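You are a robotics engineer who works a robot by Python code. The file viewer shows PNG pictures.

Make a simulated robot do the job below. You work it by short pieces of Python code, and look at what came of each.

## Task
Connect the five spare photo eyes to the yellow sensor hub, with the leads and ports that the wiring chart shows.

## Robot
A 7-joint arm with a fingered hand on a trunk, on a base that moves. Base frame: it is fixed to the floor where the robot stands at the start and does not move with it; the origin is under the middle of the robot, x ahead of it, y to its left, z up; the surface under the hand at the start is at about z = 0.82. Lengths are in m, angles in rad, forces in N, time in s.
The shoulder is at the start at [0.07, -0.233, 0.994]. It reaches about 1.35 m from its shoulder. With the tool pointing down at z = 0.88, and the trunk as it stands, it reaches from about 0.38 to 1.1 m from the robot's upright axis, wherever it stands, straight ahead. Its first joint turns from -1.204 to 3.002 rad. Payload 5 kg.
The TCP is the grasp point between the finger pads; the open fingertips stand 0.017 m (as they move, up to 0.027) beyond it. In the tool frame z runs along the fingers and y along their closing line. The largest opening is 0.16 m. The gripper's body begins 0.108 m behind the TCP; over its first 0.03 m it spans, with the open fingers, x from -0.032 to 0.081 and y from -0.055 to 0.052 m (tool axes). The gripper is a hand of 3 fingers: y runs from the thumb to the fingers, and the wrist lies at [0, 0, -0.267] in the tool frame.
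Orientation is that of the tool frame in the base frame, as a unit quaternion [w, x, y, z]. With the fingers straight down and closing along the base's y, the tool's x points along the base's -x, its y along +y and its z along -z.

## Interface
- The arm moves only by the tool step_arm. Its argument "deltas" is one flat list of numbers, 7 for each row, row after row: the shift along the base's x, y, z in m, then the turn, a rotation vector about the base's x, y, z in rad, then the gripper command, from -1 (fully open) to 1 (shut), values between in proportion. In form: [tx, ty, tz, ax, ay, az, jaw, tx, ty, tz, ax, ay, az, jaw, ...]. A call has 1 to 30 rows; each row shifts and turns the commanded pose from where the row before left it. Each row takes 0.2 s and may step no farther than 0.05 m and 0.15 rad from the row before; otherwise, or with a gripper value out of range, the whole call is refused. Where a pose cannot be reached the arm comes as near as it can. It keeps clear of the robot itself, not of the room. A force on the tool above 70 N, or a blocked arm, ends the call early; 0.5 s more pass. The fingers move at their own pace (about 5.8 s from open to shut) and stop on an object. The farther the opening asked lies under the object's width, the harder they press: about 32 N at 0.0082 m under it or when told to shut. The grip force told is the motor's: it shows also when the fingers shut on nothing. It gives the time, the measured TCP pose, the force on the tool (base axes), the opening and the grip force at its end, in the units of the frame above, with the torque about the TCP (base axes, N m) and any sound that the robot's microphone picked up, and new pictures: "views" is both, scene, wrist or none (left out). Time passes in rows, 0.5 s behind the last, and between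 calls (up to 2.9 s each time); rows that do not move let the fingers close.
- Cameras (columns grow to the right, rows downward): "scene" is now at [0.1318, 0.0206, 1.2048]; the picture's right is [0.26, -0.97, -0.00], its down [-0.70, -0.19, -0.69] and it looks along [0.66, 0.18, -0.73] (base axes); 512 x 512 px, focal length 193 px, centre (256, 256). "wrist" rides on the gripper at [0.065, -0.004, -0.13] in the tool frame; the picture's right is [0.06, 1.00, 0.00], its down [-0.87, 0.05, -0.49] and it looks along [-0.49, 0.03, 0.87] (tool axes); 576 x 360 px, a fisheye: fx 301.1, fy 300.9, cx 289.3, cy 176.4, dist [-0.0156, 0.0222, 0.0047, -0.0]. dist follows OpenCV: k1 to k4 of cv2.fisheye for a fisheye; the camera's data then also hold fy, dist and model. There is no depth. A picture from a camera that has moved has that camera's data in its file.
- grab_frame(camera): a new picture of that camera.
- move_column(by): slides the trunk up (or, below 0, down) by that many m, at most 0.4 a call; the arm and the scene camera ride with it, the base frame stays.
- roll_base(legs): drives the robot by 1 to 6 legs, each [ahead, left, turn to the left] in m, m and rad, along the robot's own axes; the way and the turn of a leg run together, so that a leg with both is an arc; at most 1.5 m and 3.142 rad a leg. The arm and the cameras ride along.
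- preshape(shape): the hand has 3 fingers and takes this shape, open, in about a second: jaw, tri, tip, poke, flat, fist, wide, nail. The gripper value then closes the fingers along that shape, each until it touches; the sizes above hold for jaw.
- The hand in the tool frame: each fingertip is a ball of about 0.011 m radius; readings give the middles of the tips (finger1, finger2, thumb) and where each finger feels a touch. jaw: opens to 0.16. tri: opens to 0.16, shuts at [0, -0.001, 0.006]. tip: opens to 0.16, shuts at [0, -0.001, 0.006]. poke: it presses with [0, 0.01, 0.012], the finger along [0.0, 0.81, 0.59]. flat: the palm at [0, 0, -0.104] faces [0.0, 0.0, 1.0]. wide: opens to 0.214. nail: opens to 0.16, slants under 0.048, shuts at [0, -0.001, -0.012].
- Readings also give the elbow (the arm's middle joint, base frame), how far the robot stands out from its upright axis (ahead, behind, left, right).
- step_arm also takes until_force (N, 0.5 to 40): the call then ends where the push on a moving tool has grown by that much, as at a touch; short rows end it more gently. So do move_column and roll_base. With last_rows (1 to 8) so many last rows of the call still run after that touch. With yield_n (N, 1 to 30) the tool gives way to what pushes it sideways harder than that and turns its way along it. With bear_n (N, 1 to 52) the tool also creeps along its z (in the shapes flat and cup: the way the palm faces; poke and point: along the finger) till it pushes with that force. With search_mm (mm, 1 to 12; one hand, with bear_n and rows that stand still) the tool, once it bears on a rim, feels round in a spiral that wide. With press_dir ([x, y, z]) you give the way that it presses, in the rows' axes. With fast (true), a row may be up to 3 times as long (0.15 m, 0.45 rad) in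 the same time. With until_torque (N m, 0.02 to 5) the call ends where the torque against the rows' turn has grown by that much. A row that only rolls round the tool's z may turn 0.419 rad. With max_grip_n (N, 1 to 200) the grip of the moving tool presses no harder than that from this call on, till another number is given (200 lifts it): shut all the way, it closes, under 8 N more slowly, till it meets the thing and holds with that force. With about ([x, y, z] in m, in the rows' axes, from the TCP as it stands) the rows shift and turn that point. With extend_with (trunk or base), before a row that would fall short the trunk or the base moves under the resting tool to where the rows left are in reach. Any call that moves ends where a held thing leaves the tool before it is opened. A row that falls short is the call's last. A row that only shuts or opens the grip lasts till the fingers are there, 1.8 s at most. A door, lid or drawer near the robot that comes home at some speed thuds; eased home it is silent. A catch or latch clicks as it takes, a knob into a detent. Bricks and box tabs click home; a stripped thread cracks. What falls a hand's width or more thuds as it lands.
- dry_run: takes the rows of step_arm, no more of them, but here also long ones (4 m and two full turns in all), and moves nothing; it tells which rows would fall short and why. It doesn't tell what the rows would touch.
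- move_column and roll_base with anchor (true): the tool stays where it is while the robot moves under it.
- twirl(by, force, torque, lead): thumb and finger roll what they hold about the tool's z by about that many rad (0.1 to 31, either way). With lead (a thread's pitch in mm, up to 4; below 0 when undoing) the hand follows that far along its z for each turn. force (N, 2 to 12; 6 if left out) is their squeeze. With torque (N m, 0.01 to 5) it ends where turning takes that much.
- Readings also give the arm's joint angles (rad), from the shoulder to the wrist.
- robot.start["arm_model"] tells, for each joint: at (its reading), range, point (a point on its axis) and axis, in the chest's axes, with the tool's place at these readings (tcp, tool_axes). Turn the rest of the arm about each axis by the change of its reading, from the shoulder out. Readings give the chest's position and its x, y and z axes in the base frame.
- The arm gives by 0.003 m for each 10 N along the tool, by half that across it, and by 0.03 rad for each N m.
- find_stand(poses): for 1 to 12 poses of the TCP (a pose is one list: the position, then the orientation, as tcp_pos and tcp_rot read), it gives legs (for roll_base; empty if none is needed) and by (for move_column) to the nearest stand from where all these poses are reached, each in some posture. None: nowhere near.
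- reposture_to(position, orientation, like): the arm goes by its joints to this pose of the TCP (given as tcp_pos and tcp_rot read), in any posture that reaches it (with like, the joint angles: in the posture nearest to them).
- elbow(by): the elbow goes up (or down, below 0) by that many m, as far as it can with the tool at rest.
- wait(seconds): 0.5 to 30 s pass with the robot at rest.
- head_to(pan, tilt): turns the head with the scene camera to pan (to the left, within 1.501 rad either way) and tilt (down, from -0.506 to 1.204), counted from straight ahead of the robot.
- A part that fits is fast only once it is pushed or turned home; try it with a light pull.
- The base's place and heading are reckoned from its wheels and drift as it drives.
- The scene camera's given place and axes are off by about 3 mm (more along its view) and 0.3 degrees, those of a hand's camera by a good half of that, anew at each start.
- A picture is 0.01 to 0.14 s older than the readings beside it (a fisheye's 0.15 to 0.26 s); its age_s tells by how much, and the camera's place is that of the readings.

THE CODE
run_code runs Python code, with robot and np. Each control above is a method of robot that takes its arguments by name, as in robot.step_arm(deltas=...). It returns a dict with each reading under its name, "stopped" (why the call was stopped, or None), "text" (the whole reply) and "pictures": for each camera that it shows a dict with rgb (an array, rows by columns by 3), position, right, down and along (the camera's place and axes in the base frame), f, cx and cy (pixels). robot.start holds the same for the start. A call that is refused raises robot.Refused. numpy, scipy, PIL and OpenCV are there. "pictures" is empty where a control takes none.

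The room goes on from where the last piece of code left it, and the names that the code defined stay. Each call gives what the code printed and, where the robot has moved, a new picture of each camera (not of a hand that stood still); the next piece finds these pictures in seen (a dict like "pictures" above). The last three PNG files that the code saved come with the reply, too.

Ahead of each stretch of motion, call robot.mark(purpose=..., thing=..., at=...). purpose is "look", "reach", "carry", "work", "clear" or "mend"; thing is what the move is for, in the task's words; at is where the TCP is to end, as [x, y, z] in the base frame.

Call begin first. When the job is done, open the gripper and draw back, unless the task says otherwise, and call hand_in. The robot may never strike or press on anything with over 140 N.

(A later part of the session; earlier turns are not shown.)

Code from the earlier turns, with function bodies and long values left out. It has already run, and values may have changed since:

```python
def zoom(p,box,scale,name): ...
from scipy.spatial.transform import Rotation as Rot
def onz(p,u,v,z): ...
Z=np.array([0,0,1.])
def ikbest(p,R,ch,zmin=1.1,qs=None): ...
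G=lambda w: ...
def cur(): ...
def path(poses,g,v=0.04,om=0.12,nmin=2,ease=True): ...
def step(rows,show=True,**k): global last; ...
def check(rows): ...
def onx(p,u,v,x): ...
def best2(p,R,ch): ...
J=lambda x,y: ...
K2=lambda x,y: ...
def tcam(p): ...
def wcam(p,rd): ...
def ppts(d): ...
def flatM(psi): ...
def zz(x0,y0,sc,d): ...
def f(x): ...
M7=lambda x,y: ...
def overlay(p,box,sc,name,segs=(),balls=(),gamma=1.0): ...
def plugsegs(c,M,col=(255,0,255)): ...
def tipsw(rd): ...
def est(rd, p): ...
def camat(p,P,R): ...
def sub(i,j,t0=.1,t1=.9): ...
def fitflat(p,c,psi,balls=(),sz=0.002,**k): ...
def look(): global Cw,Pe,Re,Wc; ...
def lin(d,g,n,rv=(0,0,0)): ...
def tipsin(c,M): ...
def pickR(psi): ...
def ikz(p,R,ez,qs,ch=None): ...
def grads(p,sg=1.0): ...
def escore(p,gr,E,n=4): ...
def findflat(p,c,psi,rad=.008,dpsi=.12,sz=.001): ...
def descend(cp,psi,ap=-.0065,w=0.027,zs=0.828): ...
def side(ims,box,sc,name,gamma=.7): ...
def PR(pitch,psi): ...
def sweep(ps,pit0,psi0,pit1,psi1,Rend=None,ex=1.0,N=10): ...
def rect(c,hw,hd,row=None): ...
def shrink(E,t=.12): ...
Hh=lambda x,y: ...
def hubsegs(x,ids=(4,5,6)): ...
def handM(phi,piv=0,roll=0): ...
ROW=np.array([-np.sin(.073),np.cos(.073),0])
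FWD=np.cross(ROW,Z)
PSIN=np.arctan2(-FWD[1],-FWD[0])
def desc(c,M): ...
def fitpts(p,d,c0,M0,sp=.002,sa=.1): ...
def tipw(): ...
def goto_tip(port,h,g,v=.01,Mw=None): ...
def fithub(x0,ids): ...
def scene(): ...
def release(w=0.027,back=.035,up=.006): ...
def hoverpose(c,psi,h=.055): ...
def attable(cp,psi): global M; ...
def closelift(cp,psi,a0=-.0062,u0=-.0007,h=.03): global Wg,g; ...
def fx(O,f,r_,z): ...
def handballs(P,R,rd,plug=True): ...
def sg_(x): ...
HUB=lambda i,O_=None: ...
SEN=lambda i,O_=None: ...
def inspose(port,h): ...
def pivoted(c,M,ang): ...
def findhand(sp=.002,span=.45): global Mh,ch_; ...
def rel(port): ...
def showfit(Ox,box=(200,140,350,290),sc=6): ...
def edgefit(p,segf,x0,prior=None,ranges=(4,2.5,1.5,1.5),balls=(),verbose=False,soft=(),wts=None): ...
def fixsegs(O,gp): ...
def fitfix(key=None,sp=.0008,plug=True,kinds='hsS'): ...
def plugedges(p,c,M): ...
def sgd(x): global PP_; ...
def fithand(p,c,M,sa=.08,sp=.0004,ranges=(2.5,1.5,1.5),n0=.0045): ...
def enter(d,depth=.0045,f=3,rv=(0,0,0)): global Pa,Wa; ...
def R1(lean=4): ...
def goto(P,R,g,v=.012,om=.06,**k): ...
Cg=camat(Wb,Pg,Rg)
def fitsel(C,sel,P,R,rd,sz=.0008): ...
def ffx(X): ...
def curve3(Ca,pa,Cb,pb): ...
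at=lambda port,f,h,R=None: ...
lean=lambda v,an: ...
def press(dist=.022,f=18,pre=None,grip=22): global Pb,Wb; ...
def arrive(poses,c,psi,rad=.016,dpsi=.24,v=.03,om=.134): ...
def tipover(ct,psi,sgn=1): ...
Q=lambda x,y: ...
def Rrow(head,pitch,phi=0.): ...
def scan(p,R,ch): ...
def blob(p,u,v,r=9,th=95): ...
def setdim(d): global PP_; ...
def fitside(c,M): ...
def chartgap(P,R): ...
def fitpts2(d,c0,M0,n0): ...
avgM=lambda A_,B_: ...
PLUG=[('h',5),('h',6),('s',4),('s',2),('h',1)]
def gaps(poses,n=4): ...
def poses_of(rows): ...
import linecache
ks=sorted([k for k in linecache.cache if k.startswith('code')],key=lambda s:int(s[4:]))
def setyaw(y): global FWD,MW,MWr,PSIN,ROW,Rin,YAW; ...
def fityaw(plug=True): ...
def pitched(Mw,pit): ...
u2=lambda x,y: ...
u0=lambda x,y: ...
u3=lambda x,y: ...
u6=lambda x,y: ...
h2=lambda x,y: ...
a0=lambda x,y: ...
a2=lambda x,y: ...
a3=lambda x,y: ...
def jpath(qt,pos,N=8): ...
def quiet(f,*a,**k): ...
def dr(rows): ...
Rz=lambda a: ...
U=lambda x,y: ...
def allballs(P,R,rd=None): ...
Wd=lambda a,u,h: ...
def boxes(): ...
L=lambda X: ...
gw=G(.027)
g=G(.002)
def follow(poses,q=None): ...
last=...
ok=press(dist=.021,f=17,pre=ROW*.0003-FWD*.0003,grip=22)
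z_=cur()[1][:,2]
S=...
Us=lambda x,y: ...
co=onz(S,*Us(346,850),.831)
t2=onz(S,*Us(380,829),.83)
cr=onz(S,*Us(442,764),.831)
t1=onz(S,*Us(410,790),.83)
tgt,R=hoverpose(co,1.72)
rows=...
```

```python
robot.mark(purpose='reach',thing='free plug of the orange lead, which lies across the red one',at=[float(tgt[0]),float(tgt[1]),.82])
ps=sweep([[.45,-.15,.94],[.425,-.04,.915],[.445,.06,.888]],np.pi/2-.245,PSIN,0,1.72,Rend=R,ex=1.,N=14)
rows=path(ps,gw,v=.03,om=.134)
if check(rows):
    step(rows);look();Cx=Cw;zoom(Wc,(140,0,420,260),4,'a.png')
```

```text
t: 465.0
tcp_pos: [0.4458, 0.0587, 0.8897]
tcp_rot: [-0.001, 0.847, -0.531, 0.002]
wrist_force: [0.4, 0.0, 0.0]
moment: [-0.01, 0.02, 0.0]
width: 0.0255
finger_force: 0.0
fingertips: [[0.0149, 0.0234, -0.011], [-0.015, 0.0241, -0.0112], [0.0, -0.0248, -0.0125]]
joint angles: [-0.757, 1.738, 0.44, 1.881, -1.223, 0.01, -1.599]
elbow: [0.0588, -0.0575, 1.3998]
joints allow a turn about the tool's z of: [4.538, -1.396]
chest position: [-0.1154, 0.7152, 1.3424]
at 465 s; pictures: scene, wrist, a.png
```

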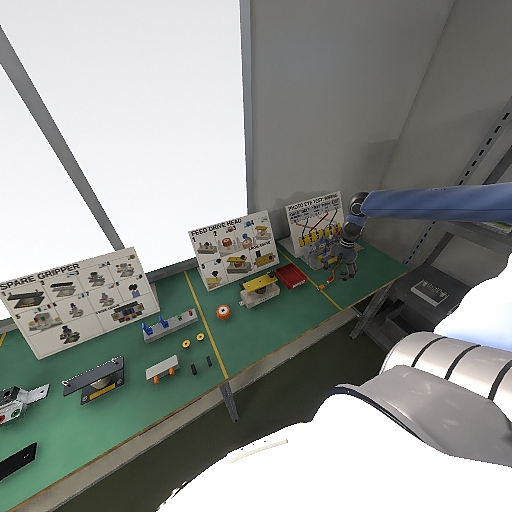

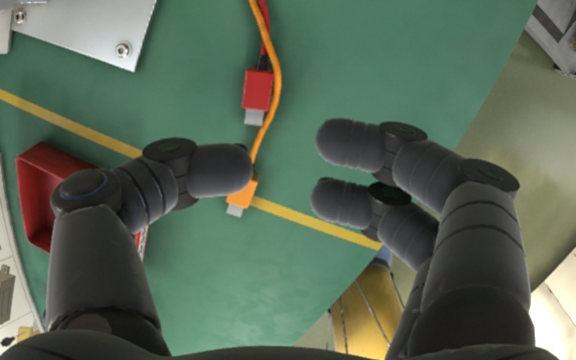

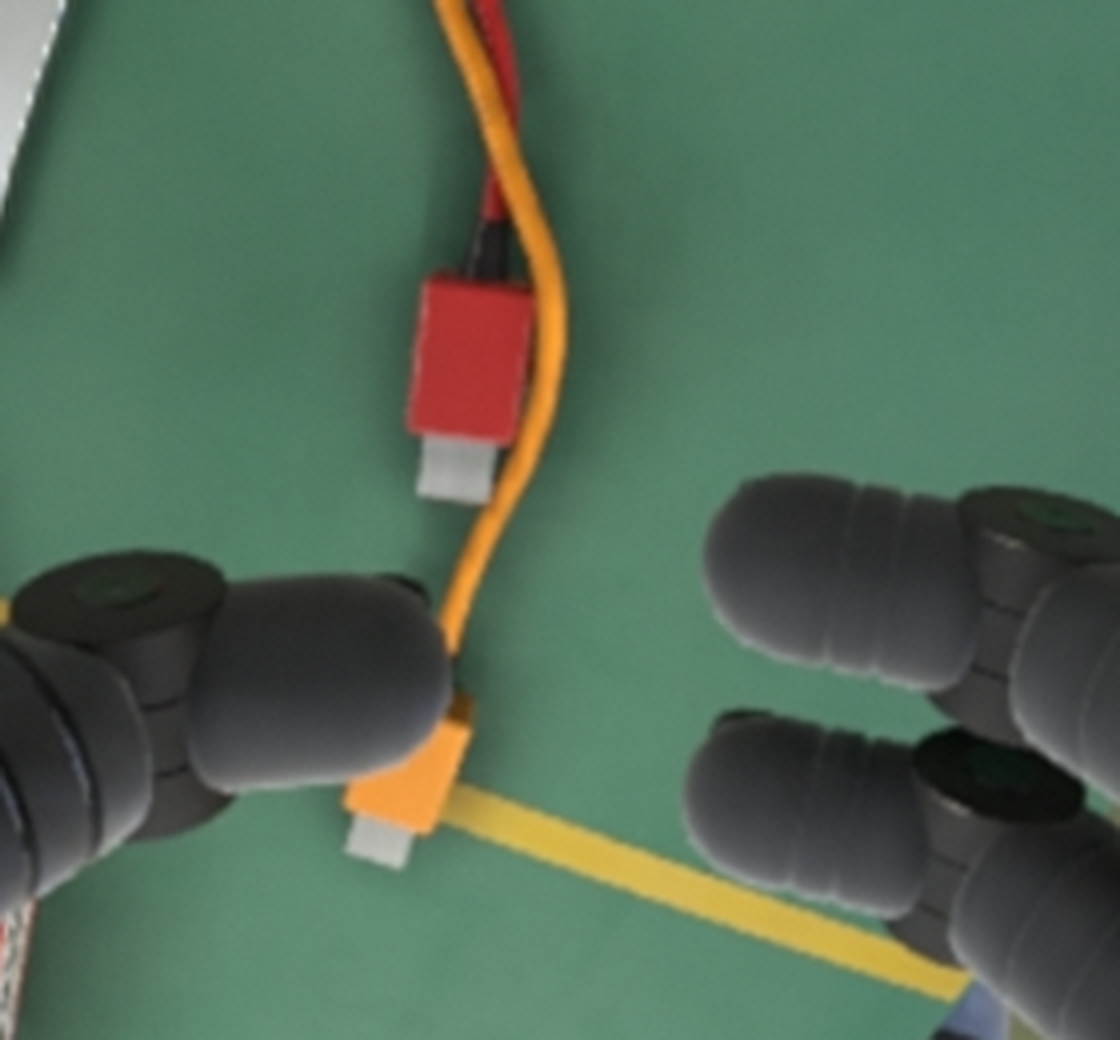

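```python
U=lambda x,y:(140+x/4-.5,y/4-.5)
cR=onz(Cw,*U(470,362),.833);cR[2]=.8262;cR,psR=findflat(Cw,cR,1.9,rad=.004,dpsi=.12);print('red',cR,psR)
print('plate corner',onz(Cw,134,72,.8225),'tray corner',onz(Cw,44,143,.856))
c=onz(Cw,*U(408,770),.833);print(c)
tgt,R=hoverpose(c,1.68,.04)
cp,psi=arrive([(tgt,R)],c,1.68,rad=.006,dpsi=.16,v=.02)
descend(cp,psi,ap=-.0062,zs=.826)
cp,psi=attable(cp,psi)
```

```text
n 30 rms 0.39
red [0.4716 0.0496 0.826 ] 1.9235404723243934
plate corner [0.5584 0.0789 0.8225] tray corner [0.6059 0.1488 0.856 ]
[0.4473 0.1229 0.833 ]
4
None [0.4515 0.1105 0.8607] 0.0255 [-0.869, 1.833, 0.438, 1.936, -1.093, 0.002, -1.433]
n 33 rms 0.42
[0.4488 0.123  0.8254] 1.7169677653828759
t: 470.1
tcp_pos: [0.4517, 0.1094, 0.8192]
tcp_rot: [0.001, 0.845, -0.534, 0.0]
wrist_force: [0.4, -0.6, 0.1]
moment: [0.01, -0.02, 0.0]
width: 0.0256
finger_force: 0.1
fingertips: [[0.015, 0.0237, -0.0119], [-0.015, 0.0237, -0.0124], [0.0, -0.0248, -0.0125]]
joint angles: [-0.915, 1.906, 0.342, 1.911, -0.946, -0.003, -1.452]
elbow: [0.1381, -0.0327, 1.4399]
joints allow a turn about the tool's z of: [4.538, -1.745]
chest position: [-0.1149, 0.7156, 1.3423]
stopped in row 7: the force on the tool changed by as much as was asked; the commanded pose now lies on the row's line, as far along as the tool got
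n 42 rms 0.36
[0.4517 0.109  0.8198] [0.4475 0.1232 0.8267] 1.7248015577631755
[[-0.0358 -0.0165  0.0051]
 [-0.0071 -0.0251  0.0055]
 [-0.0076  0.0257  0.0056]]
at 470 s; pictures: scene, wrist, b.png, a.png
```

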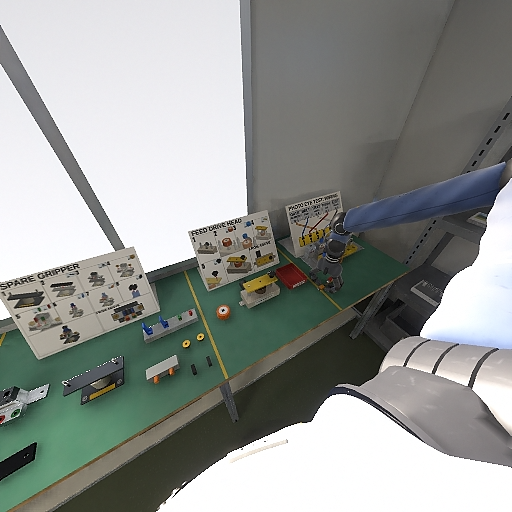

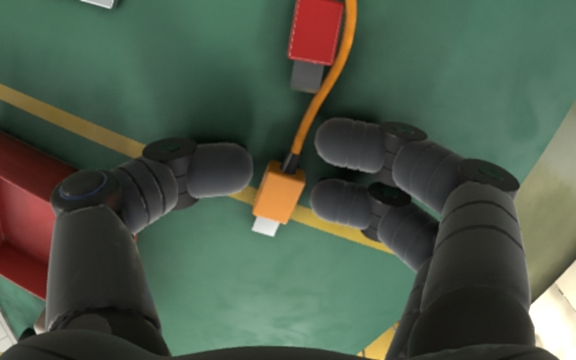

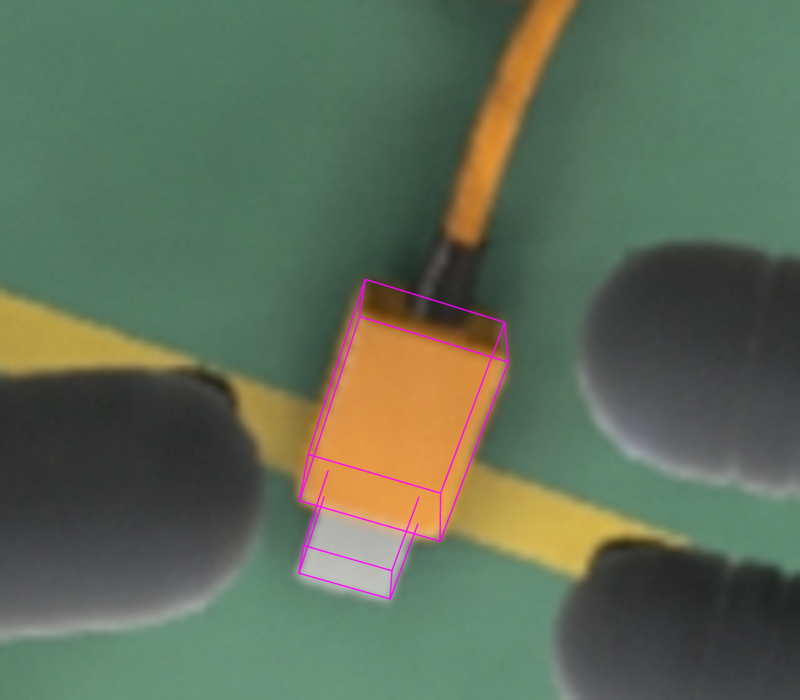

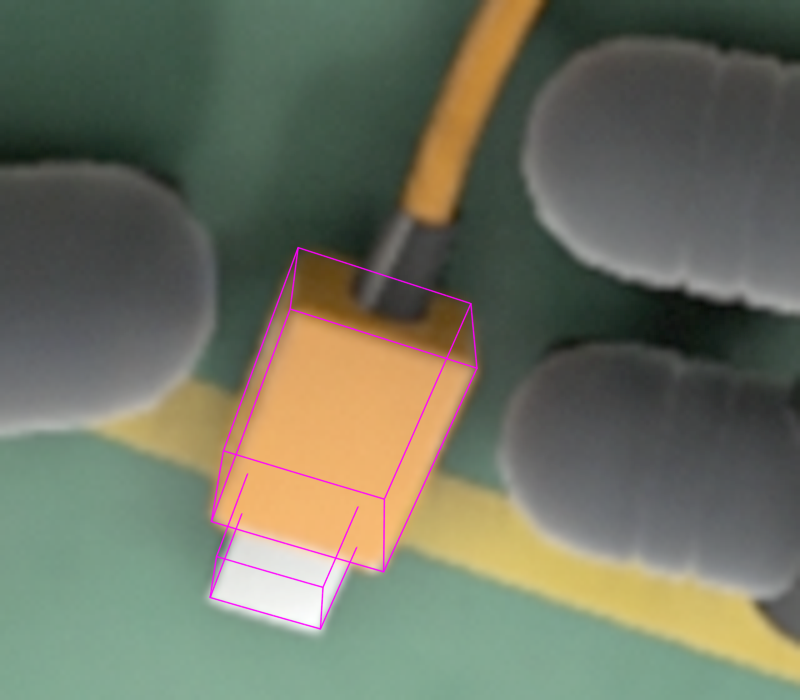

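```python
PARK=np.array([.603,.122,.8265]);tp,Rp=hoverpose(PARK,1.02,0.);print(tp)
print('tray',[onz(Cx,*q,.856) for q in((17,155),(22,232))],[onz(Cx,*q,.8205) for q in((44,143),(100,170))],onz(Cw,0,128,.8205),onz(Cw,72,170,.8205))
gaps([(tp,Rp)],4)
robot.mark(purpose='carry',thing='orange tail, off the red plug',at=list(tp))
closelift(cp,psi,h=.035)
rows=path([([.52,.11,.868],pickR(1.38)),(tp+[-.012,-.002,.025],pickR(1.08)),(tp+Z*.003,Rp)],g,v=.018,om=.1)
if gaps(poses_of(rows)[:-3])>.004 and check(rows):
    step(rows,show=False);look();print(last['stopped'],last['wrist_force'],Pe,last['width']);S=scene();zoom(S,(280,220,370,310),11,'b.png')
```

```text
[0.5975 0.1098 0.82  ]
tray [array([0.6368, 0.1763, 0.856 ]), array([0.6366, 0.2751, 0.856 ])] [array([0.6343, 0.1805, 0.8205]), array([0.5668, 0.1757, 0.8205])] [0.6266 0.1748 0.8205] [0.5607 0.1746 0.8205]
[('bench', (0.0004, 0, 0)), ('tray', (0.0032, 0, 23)), ('sen0', (0.0161, 0, 40)), ('chart', (0.0236, 0, 35))]
shift [-0.0012  0.001   0.    ]
0.0114 6.0
None 0.0098 6.3 [None, [-0.0136, 0.0069, -0.011], [-0.0029, -0.0095, -0.012]]
[('tray', (0.0142, 8, 20)), ('sen0', (0.0206, 8, 40)), ('bench', (0.0263, 8, 15)), ('chart', (0.0512, 8, 40))]
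None [-0.6, 0.6, -0.7] [0.5957 0.1089 0.822 ] 0.0098
at 477 s; pictures: scene, wrist, a.png, b.png
```

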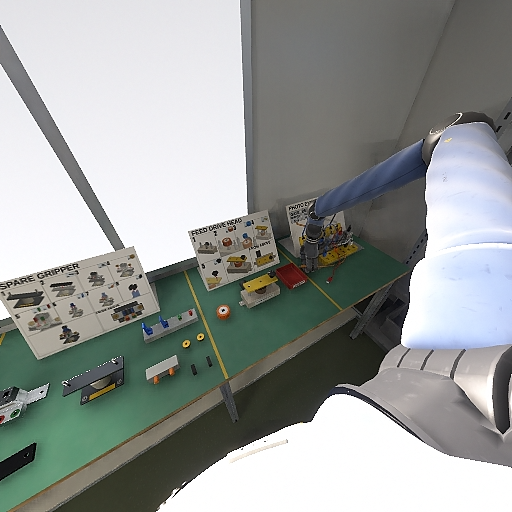

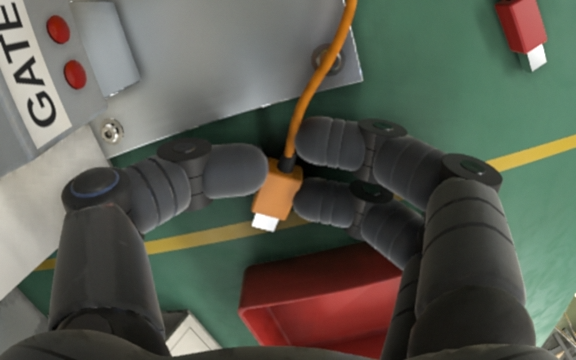

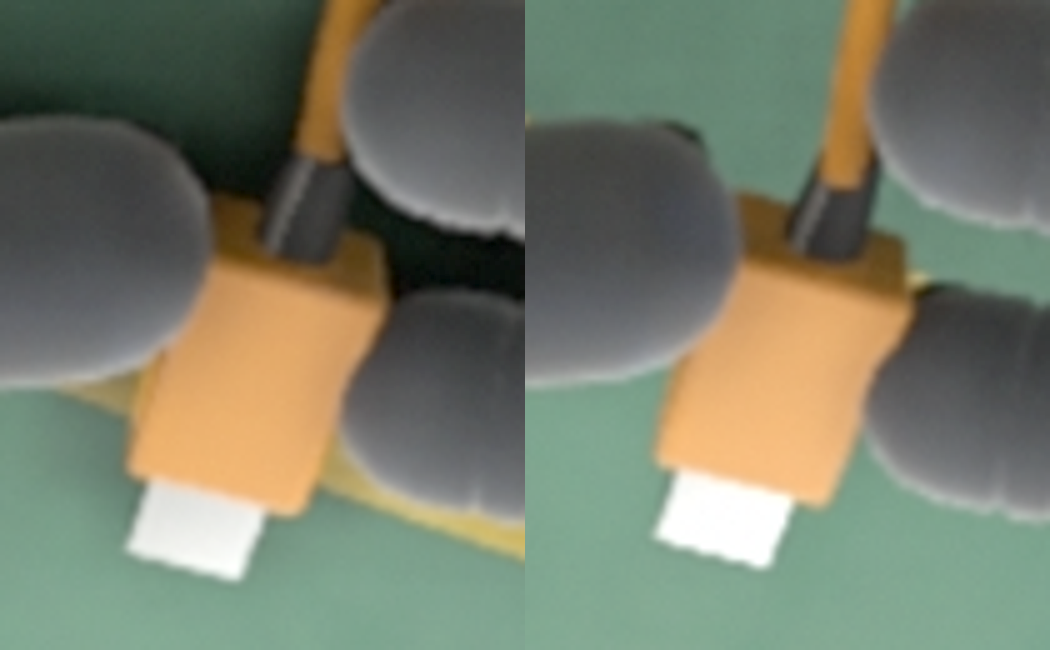

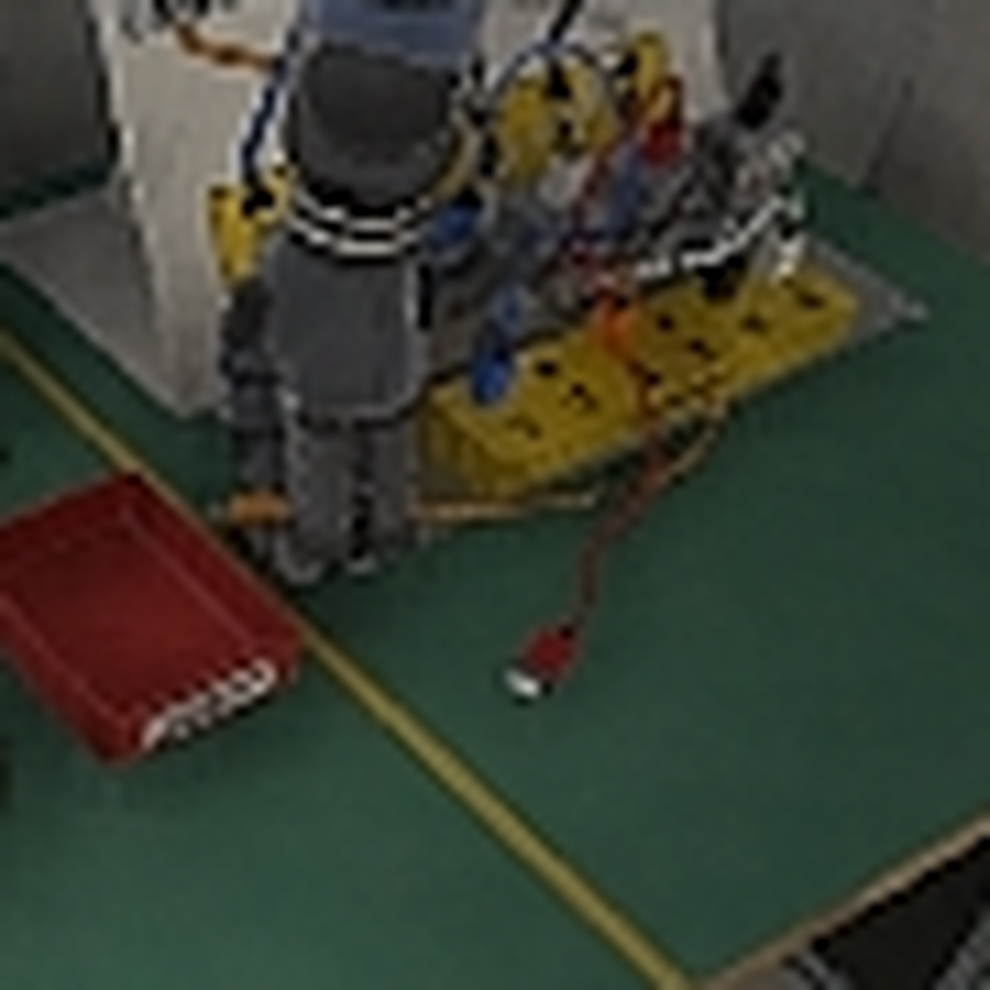

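```python
c=onz(Cw,522,25,.832);t1=onz(Cw,537,60,.83);psi=float(np.arctan2(*(t1-c)[[1,0]]));print(c,psi)
tgt,R=hoverpose(c,psi,.04)
robot.mark(purpose='clear',thing='orange plug, set down beside the base plate',at=list(Pe+Z*.03))
step(lin([0,0,-.002],g,1)+lin([0,0,0],G(.022),2)+lin([0,0,.025],gw,3),show=False);look();Cpk=Cw
robot.mark(purpose='reach',thing='free plug of the red lead',at=[float(tgt[0]),float(tgt[1]),.82])
cp,psi=arrive([([.54,.09,.868],pickR(1.4)),(tgt,R)],c,psi,rad=.008,dpsi=.16,v=.025)
zoom(Cpk,(140,40,420,300),3,'a.png')
```

```text
[0.4715 0.0548 0.832 ] 2.203004048623909
12
None [0.4796 0.045  0.8601] 0.0256 [-0.724, 2.131, -0.037, 1.817, -0.677, 0.215, -1.93]
n 33 rms 0.29
[0.4681 0.0535 0.8245] 1.9996676605396262
at 482 s; pictures: scene, wrist, b.png, a.png
```

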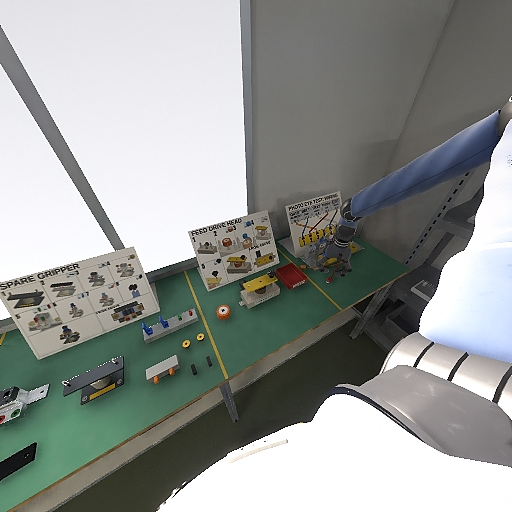

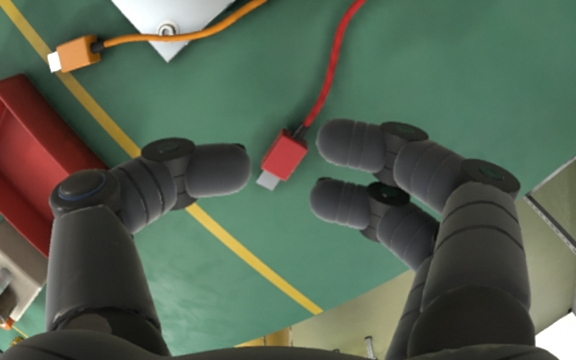

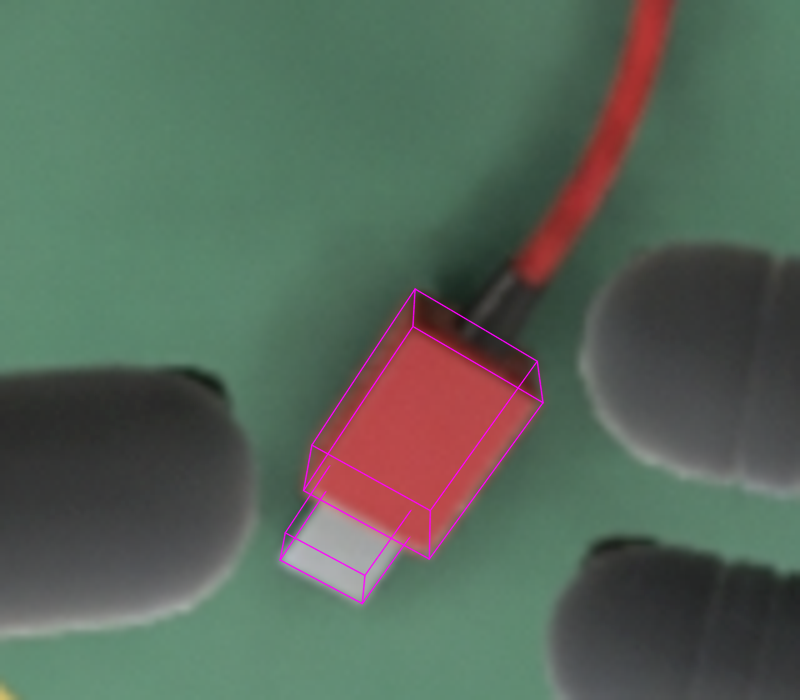

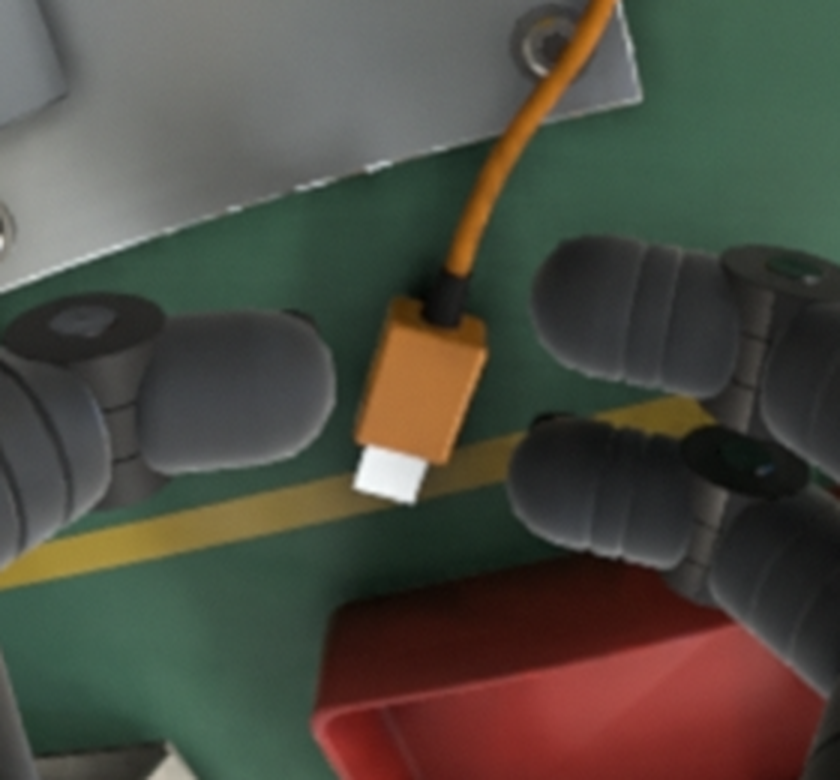

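```python
descend(cp,psi,ap=-.0062,zs=.826)
cp,psi=attable(cp,psi)
tt=tipsin(cp,flatM(psi))
if tt[1,2]<.0062 and abs(tt[1:,1].mean())<.003:
    robot.mark(purpose='carry',thing='red plug, to stand it up for a grip from above',at=[float(x) for x in SEN(0)+[0,0,.032]])
    closelift(cp,psi)
    ch_,Mh=np.array([-.0143,-.0033,-.007]),handM(np.radians(13),-.03); findhand(sp=.0004,span=.2)
    overlay(Cw,(210,110,370,250),5,'b.png',plugsegs(Pe+Re@ch_,Re@Mh),gamma=.9)
    g=G(.002);cO,MO,WO=ch_.copy(),Mh.copy(),Wc
    tgt,Rh=inspose(SEN(0),.02);Rh4=Rot.from_rotvec(ROW*.1).as_matrix()@Rh
    for pe in (PSIN+2*np.pi,PSIN):
        ps=sweep([[.51,.07,.91],[.58,.06,.96],tgt],0,psi,np.pi/2-.1,pe,Rend=Rh4,ex=1.,N=12)
        rows=path(ps,g,v=.025,om=.125);print(len(rows),dr(rows+lin([0,0,-.03],g,1))[:150]);gaps(poses_of(rows))
```

```text
t: 485.8
tcp_pos: [0.4738, 0.0435, 0.8196]
tcp_rot: [0.0, 0.912, -0.41, -0.002]
wrist_force: [0.4, -0.5, -0.6]
moment: [0.0, 0.01, -0.01]
width: 0.0256
finger_force: 0.1
fingertips: [[0.0152, 0.0235, -0.012], [-0.015, 0.0239, -0.0119], [-0.0001, -0.0264, -0.0138]]
touch: [[0.0201, 0.0166, -0.0008], -, -]
joint angles: [-0.822, 2.094, 0.021, 1.787, -0.665, 0.175, -1.745]
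elbow: [0.19, 0.0094, 1.5051]
joints allow a turn about the tool's z of: [4.887, -1.571]
chest position: [-0.1152, 0.7155, 1.3429]
stopped in row 10: the force on the tool changed by as much as was asked; the commanded pose now lies on the row's line, as far along as the tool got
n 39 rms 0.33
[0.4742 0.0425 0.819 ] [0.4683 0.0557 0.8254] 1.9867710556511675
[[-0.0362 -0.0176  0.0056]
 [-0.0075 -0.0272  0.0057]
 [-0.0064  0.0252  0.0074]]
shift [-0.0001  0.0008  0.    ]
0.0117 5.9
None 0.0117 6.3 [None, [-0.0124, 0.0067, -0.0118], [-0.0035, -0.0091, -0.0127]]
n 28 rms 0.39
c [-0.0144 -0.0038 -0.0076] tip [-0.0385 -0.01   -0.0066] yaw 14.3 pivot 2.3 roll 0.8
  tips in plug [-0.0337 -0.0115  0.0029 -0.0046 -0.0194  0.0035 -0.0104  0.0166  0.0069] touch [array([-0.0047, -0.0097,  0.0039]), array([-0.0095,  0.0078,  0.0048])]
17 would fall short: row 16, 18 (row 16: joint 1, 7 at its end (1 is at the shoulder); short by 0.011 m and 0.07 rad; another posture of the arm reaches 
[('boots1', (0.0213, 16, 21)), ('plugs1', (0.0268, 16, 20)), ('bench', (0.0307, 0, 15)), ('sen0', (0.0396, 15, 15))]
43 every row is in reach
[('boots1', (0.0213, 42, 21)), ('plugs1', (0.0268, 42, 20)), ('bench', (0.0285, 0, 15)), ('sen0', (0.036, 38, 35))]
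at 490 s; pictures: scene, wrist, a.png, b.png
```

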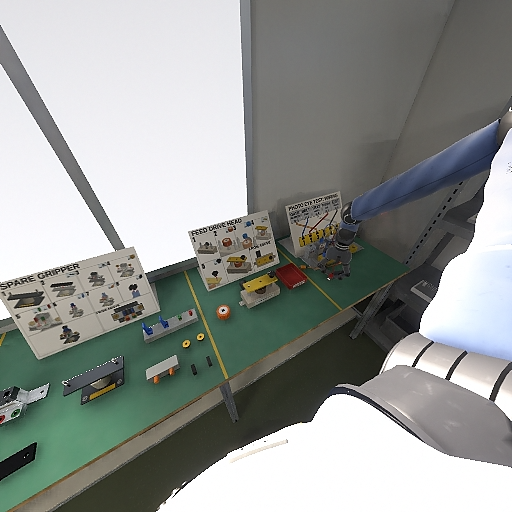

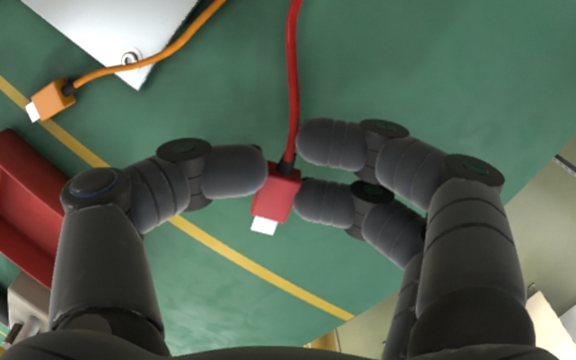

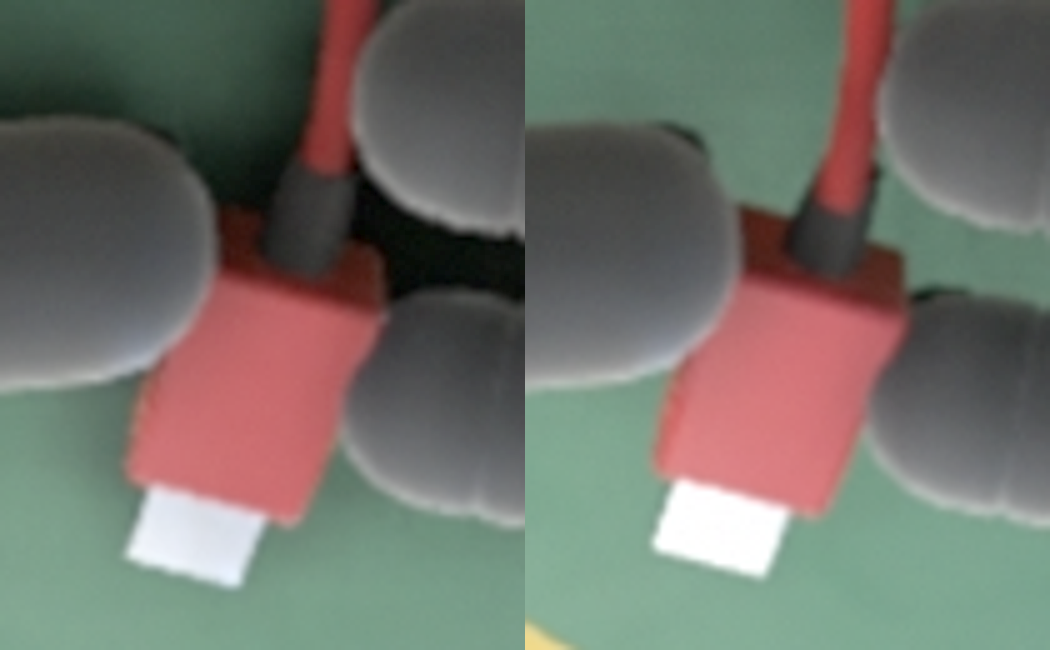

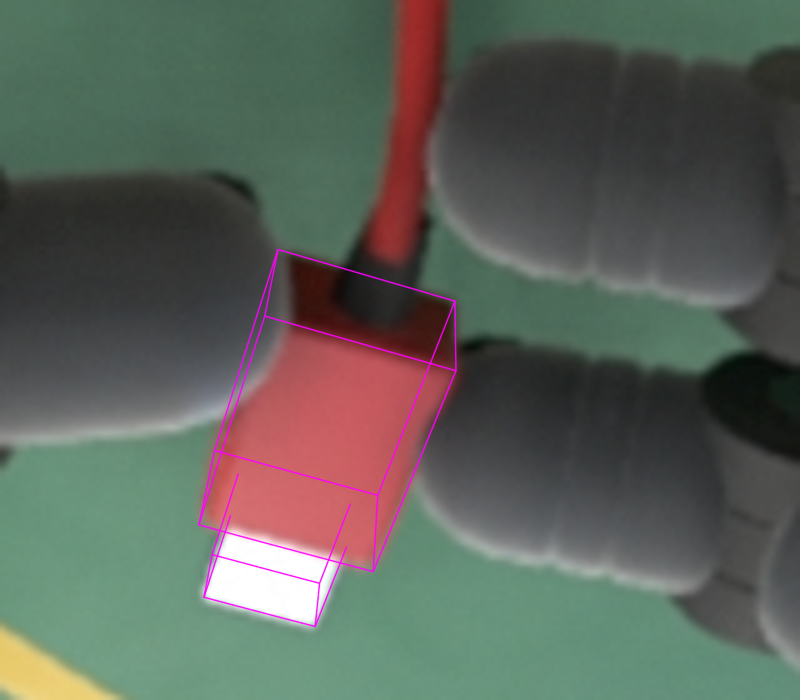

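```python
ch0=np.array(last['chest position']);qn=np.array(last['joint angles'])
for pv in (.0,.1,.2):
  R_=Rot.from_rotvec(ROW*pv).as_matrix()@Rh
  for dc in ([0,0,0],[0,0,.12],[0,0,-.12],[0,0,-.25],[-.1,0,0],[.05,0,0],[0,.12,0],[0,.22,0],[0,-.12,0]):
    q,e,m,el=ikbest(tgt-Z*.02,R_,ch0+dc,zmin=1.0,qs=np.array([-1.0,1.9,.2,1.6,.8,.1,-2.8]));print(pv,dc,q.round(2),round(e,4),round(m,2),el.round(2))
```

```text
0.0 [0, 0, 0] [-1.15  2.26 -0.36  1.64  1.3  -0.5  -3.  ] 0.1777 0.0 [0.29 0.04 1.45]
0.0 [0, 0, 0.12] [-1.15  2.13 -0.21  1.65  1.02 -0.39 -3.  ] 0.3695 0.0 [0.24 0.01 1.54]
0.0 [0, 0, -0.12] [-1.04  2.4  -0.57  1.73  1.47 -0.59 -3.  ] 0.0891 0.0 [0.32 0.09 1.4 ]
0.0 [0, 0, -0.25] [-0.75  2.44 -0.69  1.86  1.39 -0.52 -3.  ] 0.0213 0.0 [0.26 0.1  1.37]
0.0 [-0.1, 0, 0] [-1.15  2.21 -0.14  1.57  1.05 -0.46 -3.  ] 0.1633 0.0 [0.18 0.03 1.44]
0.0 [0.05, 0, 0] [-1.15  2.26 -0.45  1.68  1.4  -0.48 -3.  ] 0.2154 0.0 [0.34 0.04 1.45]
0.0 [0, 0.12, 0] [-1.15  2.03 -0.23  1.45  1.19 -0.28 -3.  ] 0.1118 0.0 [0.2 0.1 1.4]
0.0 [0, 0.22, 0] [-1.15  1.86 -0.06  1.29  1.04 -0.06 -3.  ] 0.1286 0.0 [0.12 0.17 1.37]
0.0 [0, -0.12, 0] [-1.15  2.48 -0.39  1.83  1.31 -0.7  -3.  ] 0.2547 0.0 [0.37 0.01 1.48]
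0.1 [0, 0, 0] [-1.15  2.3  -0.4   1.67  1.28 -0.52 -3.  ] 0.1056 0.0 [0.3  0.06 1.46]
0.1 [0, 0, 0.12] [-1.15  2.14 -0.21  1.66  0.97 -0.39 -3.  ] 0.2971 0.0 [0.25 0.01 1.55]
0.1 [0, 0, -0.12] [-1.01  2.43 -0.61  1.77  1.43 -0.58 -3.  ] 0.0279 0.0 [0.32 0.1  1.41]
0.1 [0, 0, -0.25] [-0.61  2.39 -0.67  1.9   1.16 -0.42 -2.97] 0.0045 0.03 [0.21 0.08 1.4 ]
0.1 [-0.1, 0, 0] [-1.15  2.2  -0.12  1.56  0.99 -0.43 -3.  ] 0.0911 0.0 [0.17 0.03 1.44]
0.1 [0.05, 0, 0] [-1.15  2.32 -0.5   1.71  1.39 -0.52 -3.  ] 0.1486 0.0 [0.36 0.06 1.46]
0.1 [0, 0.12, 0] [-1.15  2.05 -0.24  1.45  1.16 -0.27 -3.  ] 0.0409 0.0 [0.2  0.1  1.41]
0.1 [0, 0.22, 0] [-1.15  1.86 -0.03  1.28  0.97 -0.01 -3.  ] 0.0664 0.0 [0.12 0.17 1.37]
0.1 [0, -0.12, 0] [-1.15  2.51 -0.41  1.86  1.29 -0.72 -3.  ] 0.1777 0.0 [0.38 0.02 1.49]
0.2 [0, 0, 0] [-1.15  2.34 -0.43  1.69  1.26 -0.54 -3.  ] 0.0335 0.0 [0.32 0.07 1.46]
0.2 [0, 0, 0.12] [-1.15  2.15 -0.2   1.66  0.92 -0.38 -3.  ] 0.2254 0.0 [0.25 0.01 1.55]
0.2 [0, 0, -0.12] [-0.87  2.37 -0.58  1.82  1.2  -0.48 -2.99] 0.0054 0.02 [0.28 0.08 1.45]
0.2 [0, 0, -0.25] [-0.5   2.39 -0.66  1.92  0.97 -0.35 -2.91] 0.0024 0.09 [0.17 0.08 1.42]
0.2 [-0.1, 0, 0] [-1.15  2.21 -0.11  1.55  0.92 -0.4  -2.98] 0.024 0.0 [0.18 0.03 1.44]
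0.2 [0.05, 0, 0] [-1.15  2.38 -0.55  1.75  1.37 -0.55 -3.  ] 0.081 0.0 [0.38 0.08 1.47]
0.2 [0, 0.12, 0] [-1.11  2.1  -0.32  1.47  1.11 -0.28 -2.96] 0.0057 0.04 [0.22 0.12 1.43]
0.2 [0, 0.22, 0] [-1.15  1.92 -0.11  1.25  0.96 -0.02 -2.92] 0.0135 0.0 [0.15 0.18 1.38]
0.2 [0, -0.12, 0] [-1.15  2.53 -0.43  1.88  1.27 -0.72 -3.  ] 0.1005 0.0 [0.38 0.03 1.49]
at 490 s; pictures: none, as the robot has not moved
```

```python
for dz in (0,-.12,-.2):
    for nm,P_,R_,j7 in (('pre',[.56,.07,1.03],R1(25),1.),('gateR1',SEN(0)+[0,0,.08],R1(12),1.),('hub2R1',HUB(2)+[0,0,.02],R1(12),1.),('or',tp+Z*.05,Rp,-1.)):
        q,e,m,el=ikbest(np.array(P_),R_,ch0+[0,0,dz],zmin=1.0,qs=np.array([-.8,2.1,0,1.8,-.7,.1,j7]));print(dz,nm,q.round(2),round(e,4),round(m,2),el.round(2))
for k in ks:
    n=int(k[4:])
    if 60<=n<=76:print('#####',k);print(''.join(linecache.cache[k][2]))
```

```text
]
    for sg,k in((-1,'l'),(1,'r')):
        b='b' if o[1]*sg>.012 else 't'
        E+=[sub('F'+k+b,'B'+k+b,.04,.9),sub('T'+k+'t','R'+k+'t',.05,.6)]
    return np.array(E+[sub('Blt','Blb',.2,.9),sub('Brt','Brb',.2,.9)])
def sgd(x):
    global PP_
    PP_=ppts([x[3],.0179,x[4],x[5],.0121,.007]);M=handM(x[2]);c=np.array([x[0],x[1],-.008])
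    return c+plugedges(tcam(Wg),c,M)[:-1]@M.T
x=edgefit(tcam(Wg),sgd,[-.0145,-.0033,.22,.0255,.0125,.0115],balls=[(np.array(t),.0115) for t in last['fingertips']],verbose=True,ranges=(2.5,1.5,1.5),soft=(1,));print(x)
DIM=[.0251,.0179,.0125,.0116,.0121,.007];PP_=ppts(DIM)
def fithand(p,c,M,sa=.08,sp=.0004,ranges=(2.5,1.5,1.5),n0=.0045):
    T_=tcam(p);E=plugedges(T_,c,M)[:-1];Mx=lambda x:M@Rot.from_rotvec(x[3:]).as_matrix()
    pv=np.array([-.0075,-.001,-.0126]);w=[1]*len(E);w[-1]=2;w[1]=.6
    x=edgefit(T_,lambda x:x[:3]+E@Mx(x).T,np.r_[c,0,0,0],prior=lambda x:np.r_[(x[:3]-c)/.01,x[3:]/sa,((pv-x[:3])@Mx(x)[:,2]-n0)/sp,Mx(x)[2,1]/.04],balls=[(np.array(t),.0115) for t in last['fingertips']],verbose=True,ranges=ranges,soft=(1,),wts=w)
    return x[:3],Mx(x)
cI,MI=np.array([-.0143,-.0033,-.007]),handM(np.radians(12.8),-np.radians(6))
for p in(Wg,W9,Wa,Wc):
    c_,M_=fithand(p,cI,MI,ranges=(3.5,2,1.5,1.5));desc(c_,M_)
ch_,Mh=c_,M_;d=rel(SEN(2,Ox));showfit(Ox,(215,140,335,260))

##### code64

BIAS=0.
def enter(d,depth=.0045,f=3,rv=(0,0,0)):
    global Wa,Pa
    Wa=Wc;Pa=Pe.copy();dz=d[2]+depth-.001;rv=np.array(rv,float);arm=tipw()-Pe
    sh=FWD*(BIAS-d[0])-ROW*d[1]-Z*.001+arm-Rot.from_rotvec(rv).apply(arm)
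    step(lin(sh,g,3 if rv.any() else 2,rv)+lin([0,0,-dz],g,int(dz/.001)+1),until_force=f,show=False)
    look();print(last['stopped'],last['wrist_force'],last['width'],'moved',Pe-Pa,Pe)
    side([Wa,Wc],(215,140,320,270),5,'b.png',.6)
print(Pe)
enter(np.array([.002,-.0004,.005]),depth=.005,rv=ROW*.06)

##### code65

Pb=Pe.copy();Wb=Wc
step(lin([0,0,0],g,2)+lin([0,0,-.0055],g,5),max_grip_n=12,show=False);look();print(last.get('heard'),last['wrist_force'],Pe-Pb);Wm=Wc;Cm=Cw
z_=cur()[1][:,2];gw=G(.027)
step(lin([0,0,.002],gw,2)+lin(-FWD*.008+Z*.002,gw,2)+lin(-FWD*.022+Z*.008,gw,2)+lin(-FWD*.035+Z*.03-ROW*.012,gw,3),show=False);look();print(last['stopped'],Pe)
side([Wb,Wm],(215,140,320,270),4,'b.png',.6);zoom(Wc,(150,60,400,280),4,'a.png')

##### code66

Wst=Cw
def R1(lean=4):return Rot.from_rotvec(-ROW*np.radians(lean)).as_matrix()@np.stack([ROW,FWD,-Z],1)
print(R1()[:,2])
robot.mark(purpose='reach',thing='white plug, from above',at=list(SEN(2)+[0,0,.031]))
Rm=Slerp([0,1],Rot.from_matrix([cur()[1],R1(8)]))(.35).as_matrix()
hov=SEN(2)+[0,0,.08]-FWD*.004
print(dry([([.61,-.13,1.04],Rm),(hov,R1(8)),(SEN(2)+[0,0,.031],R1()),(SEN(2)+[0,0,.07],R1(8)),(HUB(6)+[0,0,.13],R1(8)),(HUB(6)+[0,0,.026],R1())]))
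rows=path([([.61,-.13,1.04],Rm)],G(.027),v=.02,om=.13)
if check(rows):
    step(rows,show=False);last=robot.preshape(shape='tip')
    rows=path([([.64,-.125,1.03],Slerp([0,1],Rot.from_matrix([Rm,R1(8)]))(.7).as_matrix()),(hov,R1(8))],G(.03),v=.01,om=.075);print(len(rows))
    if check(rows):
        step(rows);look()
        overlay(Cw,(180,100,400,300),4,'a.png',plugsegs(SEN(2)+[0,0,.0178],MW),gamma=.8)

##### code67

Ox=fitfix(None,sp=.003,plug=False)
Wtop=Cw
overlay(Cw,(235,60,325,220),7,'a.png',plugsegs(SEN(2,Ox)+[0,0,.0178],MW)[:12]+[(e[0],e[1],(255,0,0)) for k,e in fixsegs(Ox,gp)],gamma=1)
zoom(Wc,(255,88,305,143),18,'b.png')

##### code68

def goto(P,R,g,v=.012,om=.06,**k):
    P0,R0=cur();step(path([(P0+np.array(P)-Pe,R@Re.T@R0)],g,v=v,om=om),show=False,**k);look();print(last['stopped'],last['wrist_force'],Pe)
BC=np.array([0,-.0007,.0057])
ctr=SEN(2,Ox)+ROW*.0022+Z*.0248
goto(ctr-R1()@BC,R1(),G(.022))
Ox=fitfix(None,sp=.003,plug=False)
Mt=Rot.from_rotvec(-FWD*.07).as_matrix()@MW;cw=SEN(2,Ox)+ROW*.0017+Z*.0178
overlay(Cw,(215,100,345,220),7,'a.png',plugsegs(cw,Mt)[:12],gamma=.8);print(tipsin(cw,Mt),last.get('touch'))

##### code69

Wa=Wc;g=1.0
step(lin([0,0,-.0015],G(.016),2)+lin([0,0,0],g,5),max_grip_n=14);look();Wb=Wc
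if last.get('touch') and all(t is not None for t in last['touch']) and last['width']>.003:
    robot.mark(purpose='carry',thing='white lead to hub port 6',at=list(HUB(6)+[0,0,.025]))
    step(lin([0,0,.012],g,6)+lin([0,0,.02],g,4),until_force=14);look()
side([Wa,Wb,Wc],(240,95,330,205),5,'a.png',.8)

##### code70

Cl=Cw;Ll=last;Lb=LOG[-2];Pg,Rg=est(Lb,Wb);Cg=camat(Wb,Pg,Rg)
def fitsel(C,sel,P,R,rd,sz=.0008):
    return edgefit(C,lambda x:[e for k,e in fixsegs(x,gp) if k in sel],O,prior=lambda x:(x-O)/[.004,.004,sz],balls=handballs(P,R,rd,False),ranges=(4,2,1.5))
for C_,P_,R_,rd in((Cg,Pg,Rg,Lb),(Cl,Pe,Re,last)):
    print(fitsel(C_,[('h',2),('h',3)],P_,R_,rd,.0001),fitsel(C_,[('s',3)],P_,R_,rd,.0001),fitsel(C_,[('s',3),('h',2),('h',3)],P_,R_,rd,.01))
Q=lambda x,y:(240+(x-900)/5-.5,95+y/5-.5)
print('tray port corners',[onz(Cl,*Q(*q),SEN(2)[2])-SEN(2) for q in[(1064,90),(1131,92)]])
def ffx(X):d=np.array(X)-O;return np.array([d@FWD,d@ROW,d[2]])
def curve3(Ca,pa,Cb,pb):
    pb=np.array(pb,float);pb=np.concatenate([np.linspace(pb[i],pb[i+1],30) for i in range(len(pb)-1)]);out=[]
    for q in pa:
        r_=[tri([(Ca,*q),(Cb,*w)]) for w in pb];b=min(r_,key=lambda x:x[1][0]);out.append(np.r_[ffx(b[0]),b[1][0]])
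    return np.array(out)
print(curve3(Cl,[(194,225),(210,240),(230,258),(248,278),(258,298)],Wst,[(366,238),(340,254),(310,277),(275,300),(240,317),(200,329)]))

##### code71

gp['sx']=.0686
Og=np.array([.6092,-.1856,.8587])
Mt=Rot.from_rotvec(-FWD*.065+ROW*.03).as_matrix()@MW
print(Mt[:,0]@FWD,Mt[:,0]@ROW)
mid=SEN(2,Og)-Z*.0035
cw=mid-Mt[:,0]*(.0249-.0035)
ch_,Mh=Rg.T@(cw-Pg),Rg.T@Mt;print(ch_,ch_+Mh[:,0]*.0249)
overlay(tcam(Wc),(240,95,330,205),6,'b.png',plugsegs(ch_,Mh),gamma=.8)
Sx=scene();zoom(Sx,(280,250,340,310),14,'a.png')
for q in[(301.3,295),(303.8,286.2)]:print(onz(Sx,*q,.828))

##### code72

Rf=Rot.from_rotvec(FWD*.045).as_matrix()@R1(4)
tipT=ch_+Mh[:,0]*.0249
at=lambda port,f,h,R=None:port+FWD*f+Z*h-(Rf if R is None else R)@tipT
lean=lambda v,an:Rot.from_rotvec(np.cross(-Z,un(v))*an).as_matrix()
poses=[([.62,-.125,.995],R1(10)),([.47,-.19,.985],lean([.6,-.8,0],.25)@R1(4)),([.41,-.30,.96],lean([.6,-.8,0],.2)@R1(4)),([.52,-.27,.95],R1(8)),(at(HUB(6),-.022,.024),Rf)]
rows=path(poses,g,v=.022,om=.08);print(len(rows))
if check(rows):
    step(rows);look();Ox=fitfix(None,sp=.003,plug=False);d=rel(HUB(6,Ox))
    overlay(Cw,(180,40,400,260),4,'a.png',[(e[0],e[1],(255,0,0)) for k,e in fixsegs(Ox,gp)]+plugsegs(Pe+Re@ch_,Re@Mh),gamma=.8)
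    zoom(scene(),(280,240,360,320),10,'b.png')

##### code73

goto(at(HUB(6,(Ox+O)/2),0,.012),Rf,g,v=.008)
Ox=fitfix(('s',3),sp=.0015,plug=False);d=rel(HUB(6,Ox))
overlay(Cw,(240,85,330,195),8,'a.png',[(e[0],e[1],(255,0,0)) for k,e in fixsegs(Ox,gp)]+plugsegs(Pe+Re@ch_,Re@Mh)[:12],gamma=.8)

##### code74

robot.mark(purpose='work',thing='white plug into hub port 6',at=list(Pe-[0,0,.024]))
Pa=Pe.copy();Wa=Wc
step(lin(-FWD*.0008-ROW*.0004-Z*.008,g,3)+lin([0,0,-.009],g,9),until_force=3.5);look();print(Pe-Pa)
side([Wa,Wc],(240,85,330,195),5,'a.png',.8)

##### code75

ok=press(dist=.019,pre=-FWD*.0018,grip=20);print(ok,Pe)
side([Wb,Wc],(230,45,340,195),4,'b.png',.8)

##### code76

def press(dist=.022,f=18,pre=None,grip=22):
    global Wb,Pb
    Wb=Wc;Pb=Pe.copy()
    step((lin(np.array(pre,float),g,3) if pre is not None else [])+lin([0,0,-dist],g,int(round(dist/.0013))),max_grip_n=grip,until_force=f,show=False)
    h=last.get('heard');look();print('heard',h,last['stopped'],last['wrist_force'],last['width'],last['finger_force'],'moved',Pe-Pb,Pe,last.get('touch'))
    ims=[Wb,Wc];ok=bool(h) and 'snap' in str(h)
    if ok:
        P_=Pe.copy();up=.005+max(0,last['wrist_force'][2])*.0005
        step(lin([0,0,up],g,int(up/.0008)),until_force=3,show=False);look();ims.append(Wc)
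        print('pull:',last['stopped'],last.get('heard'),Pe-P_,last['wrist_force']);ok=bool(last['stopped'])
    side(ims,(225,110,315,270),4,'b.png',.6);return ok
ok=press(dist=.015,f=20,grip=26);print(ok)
at 490 s; pictures: none, as the robot has not moved
```

```python
for dz in (0,-.12,-.2):
    for nm,P_,R_,j7 in (('pre',[.56,.07,1.03],R1(25),1.),('gateR1',SEN(0)+[0,0,.08],R1(12),1.),('hub2R1',HUB(2)+[0,0,.02],R1(12),1.),('or',tp+Z*.05,Rp,-1.)):
        q,e,m,el=ikbest(np.array(P_),R_,ch0+[0,0,dz],zmin=1.0,qs=np.array([-.8,2.1,0,1.8,-.7,.1,j7]));print(dz,nm,q.round(2),round(e,4),round(m,2),el.round(2))
T_=tcam(Cg)
for nm,uv,x in(('thumb dip',(441,292),.0125),('thumb pip',(262,352),.016),('f1 dip',(730,242),.0265),('f1 dip R',(778,252),.0265),('f1 pip',(876,318),.0275),('f1 pip R',(938,340),.0275),('f1 pip L',(812,305),.0275),('f2 dip',(703,360),-.0035)):
    print(nm,onx(T_,*h2(*uv),x))
print('f1 prox outer',[onx(T_,*h2(*uv),.022) for uv in((970,420),(1005,550),(1030,680))],'mid outer',onx(T_,*h2(800,266),.022))
```

```text
0 pre [-0.15  1.89 -0.12  1.96 -0.79  0.02  1.98] 0.0 0.55 [ 0.02 -0.05  1.5 ]
0 gateR1 [-0.79  2.15  0.27  1.57 -0.76  0.31  2.01] 0.0003 0.36 [0.21 0.02 1.54]
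0 hub2R1 [-0.84  2.09  0.08  1.51 -0.55  0.31  1.93] 0.0004 0.31 [ 0.19 -0.    1.5 ]
0 or [-0.96  2.27  0.23  1.66 -0.71  0.3  -0.64] 0.0009 0.2 [0.28 0.06 1.52]
-0.12 pre [-0.01  2.   -0.11  1.96 -0.88  0.17  2.03] 0.0001 0.55 [-0.   -0.03  1.45]
-0.12 gateR1 [-0.62  2.16  0.3   1.56 -0.95  0.39  1.95] 0.0002 0.41 [0.17 0.02 1.46]
-0.12 hub2R1 [-0.61  2.04  0.12  1.54 -0.83  0.34  1.83] 0.0001 0.53 [ 0.14 -0.02  1.41]
-0.12 or [-0.77  2.21  0.31  1.7  -0.96  0.36 -0.71] 0.0003 0.36 [0.22 0.04 1.44]
-0.2 pre [ 0.04  2.07 -0.07  1.93 -0.94  0.29  2.04] 0.0001 0.49 [-0.01 -0.01  1.41]
-0.2 gateR1 [-0.53  2.2   0.28  1.54 -1.02  0.48  1.93] 0.0002 0.36 [0.16 0.04 1.42]
-0.2 hub2R1 [-0.48  2.08  0.08  1.54 -0.91  0.41  1.82] 0.0001 0.49 [ 0.12 -0.01  1.37]
-0.2 or [-0.65  2.23  0.29  1.71 -1.04  0.44 -0.74] 0.0003 0.34 [0.2  0.05 1.4 ]
thumb dip [ 0.0125 -0.0279 -0.0155]
thumb pip [ 0.016  -0.0526 -0.0505]
f1 dip [ 0.0265  0.0326 -0.0123]
f1 dip R [ 0.0265  0.0424 -0.0159]
f1 pip [ 0.0275  0.0502 -0.0481]
f1 pip R [ 0.0275  0.0595 -0.0547]
f1 pip L [ 0.0275  0.0392 -0.045 ]
f2 dip [-0.0035  0.0317 -0.0104]
f1 prox outer [array([ 0.022 ,  0.0592, -0.0696]), array([ 0.022 ,  0.0488, -0.0955]), array([ 0.022 ,  0.0421, -0.1119])] mid outer [ 0.022   0.0504 -0.0106]
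at 490 s; pictures: none, as the robot has not moved
```

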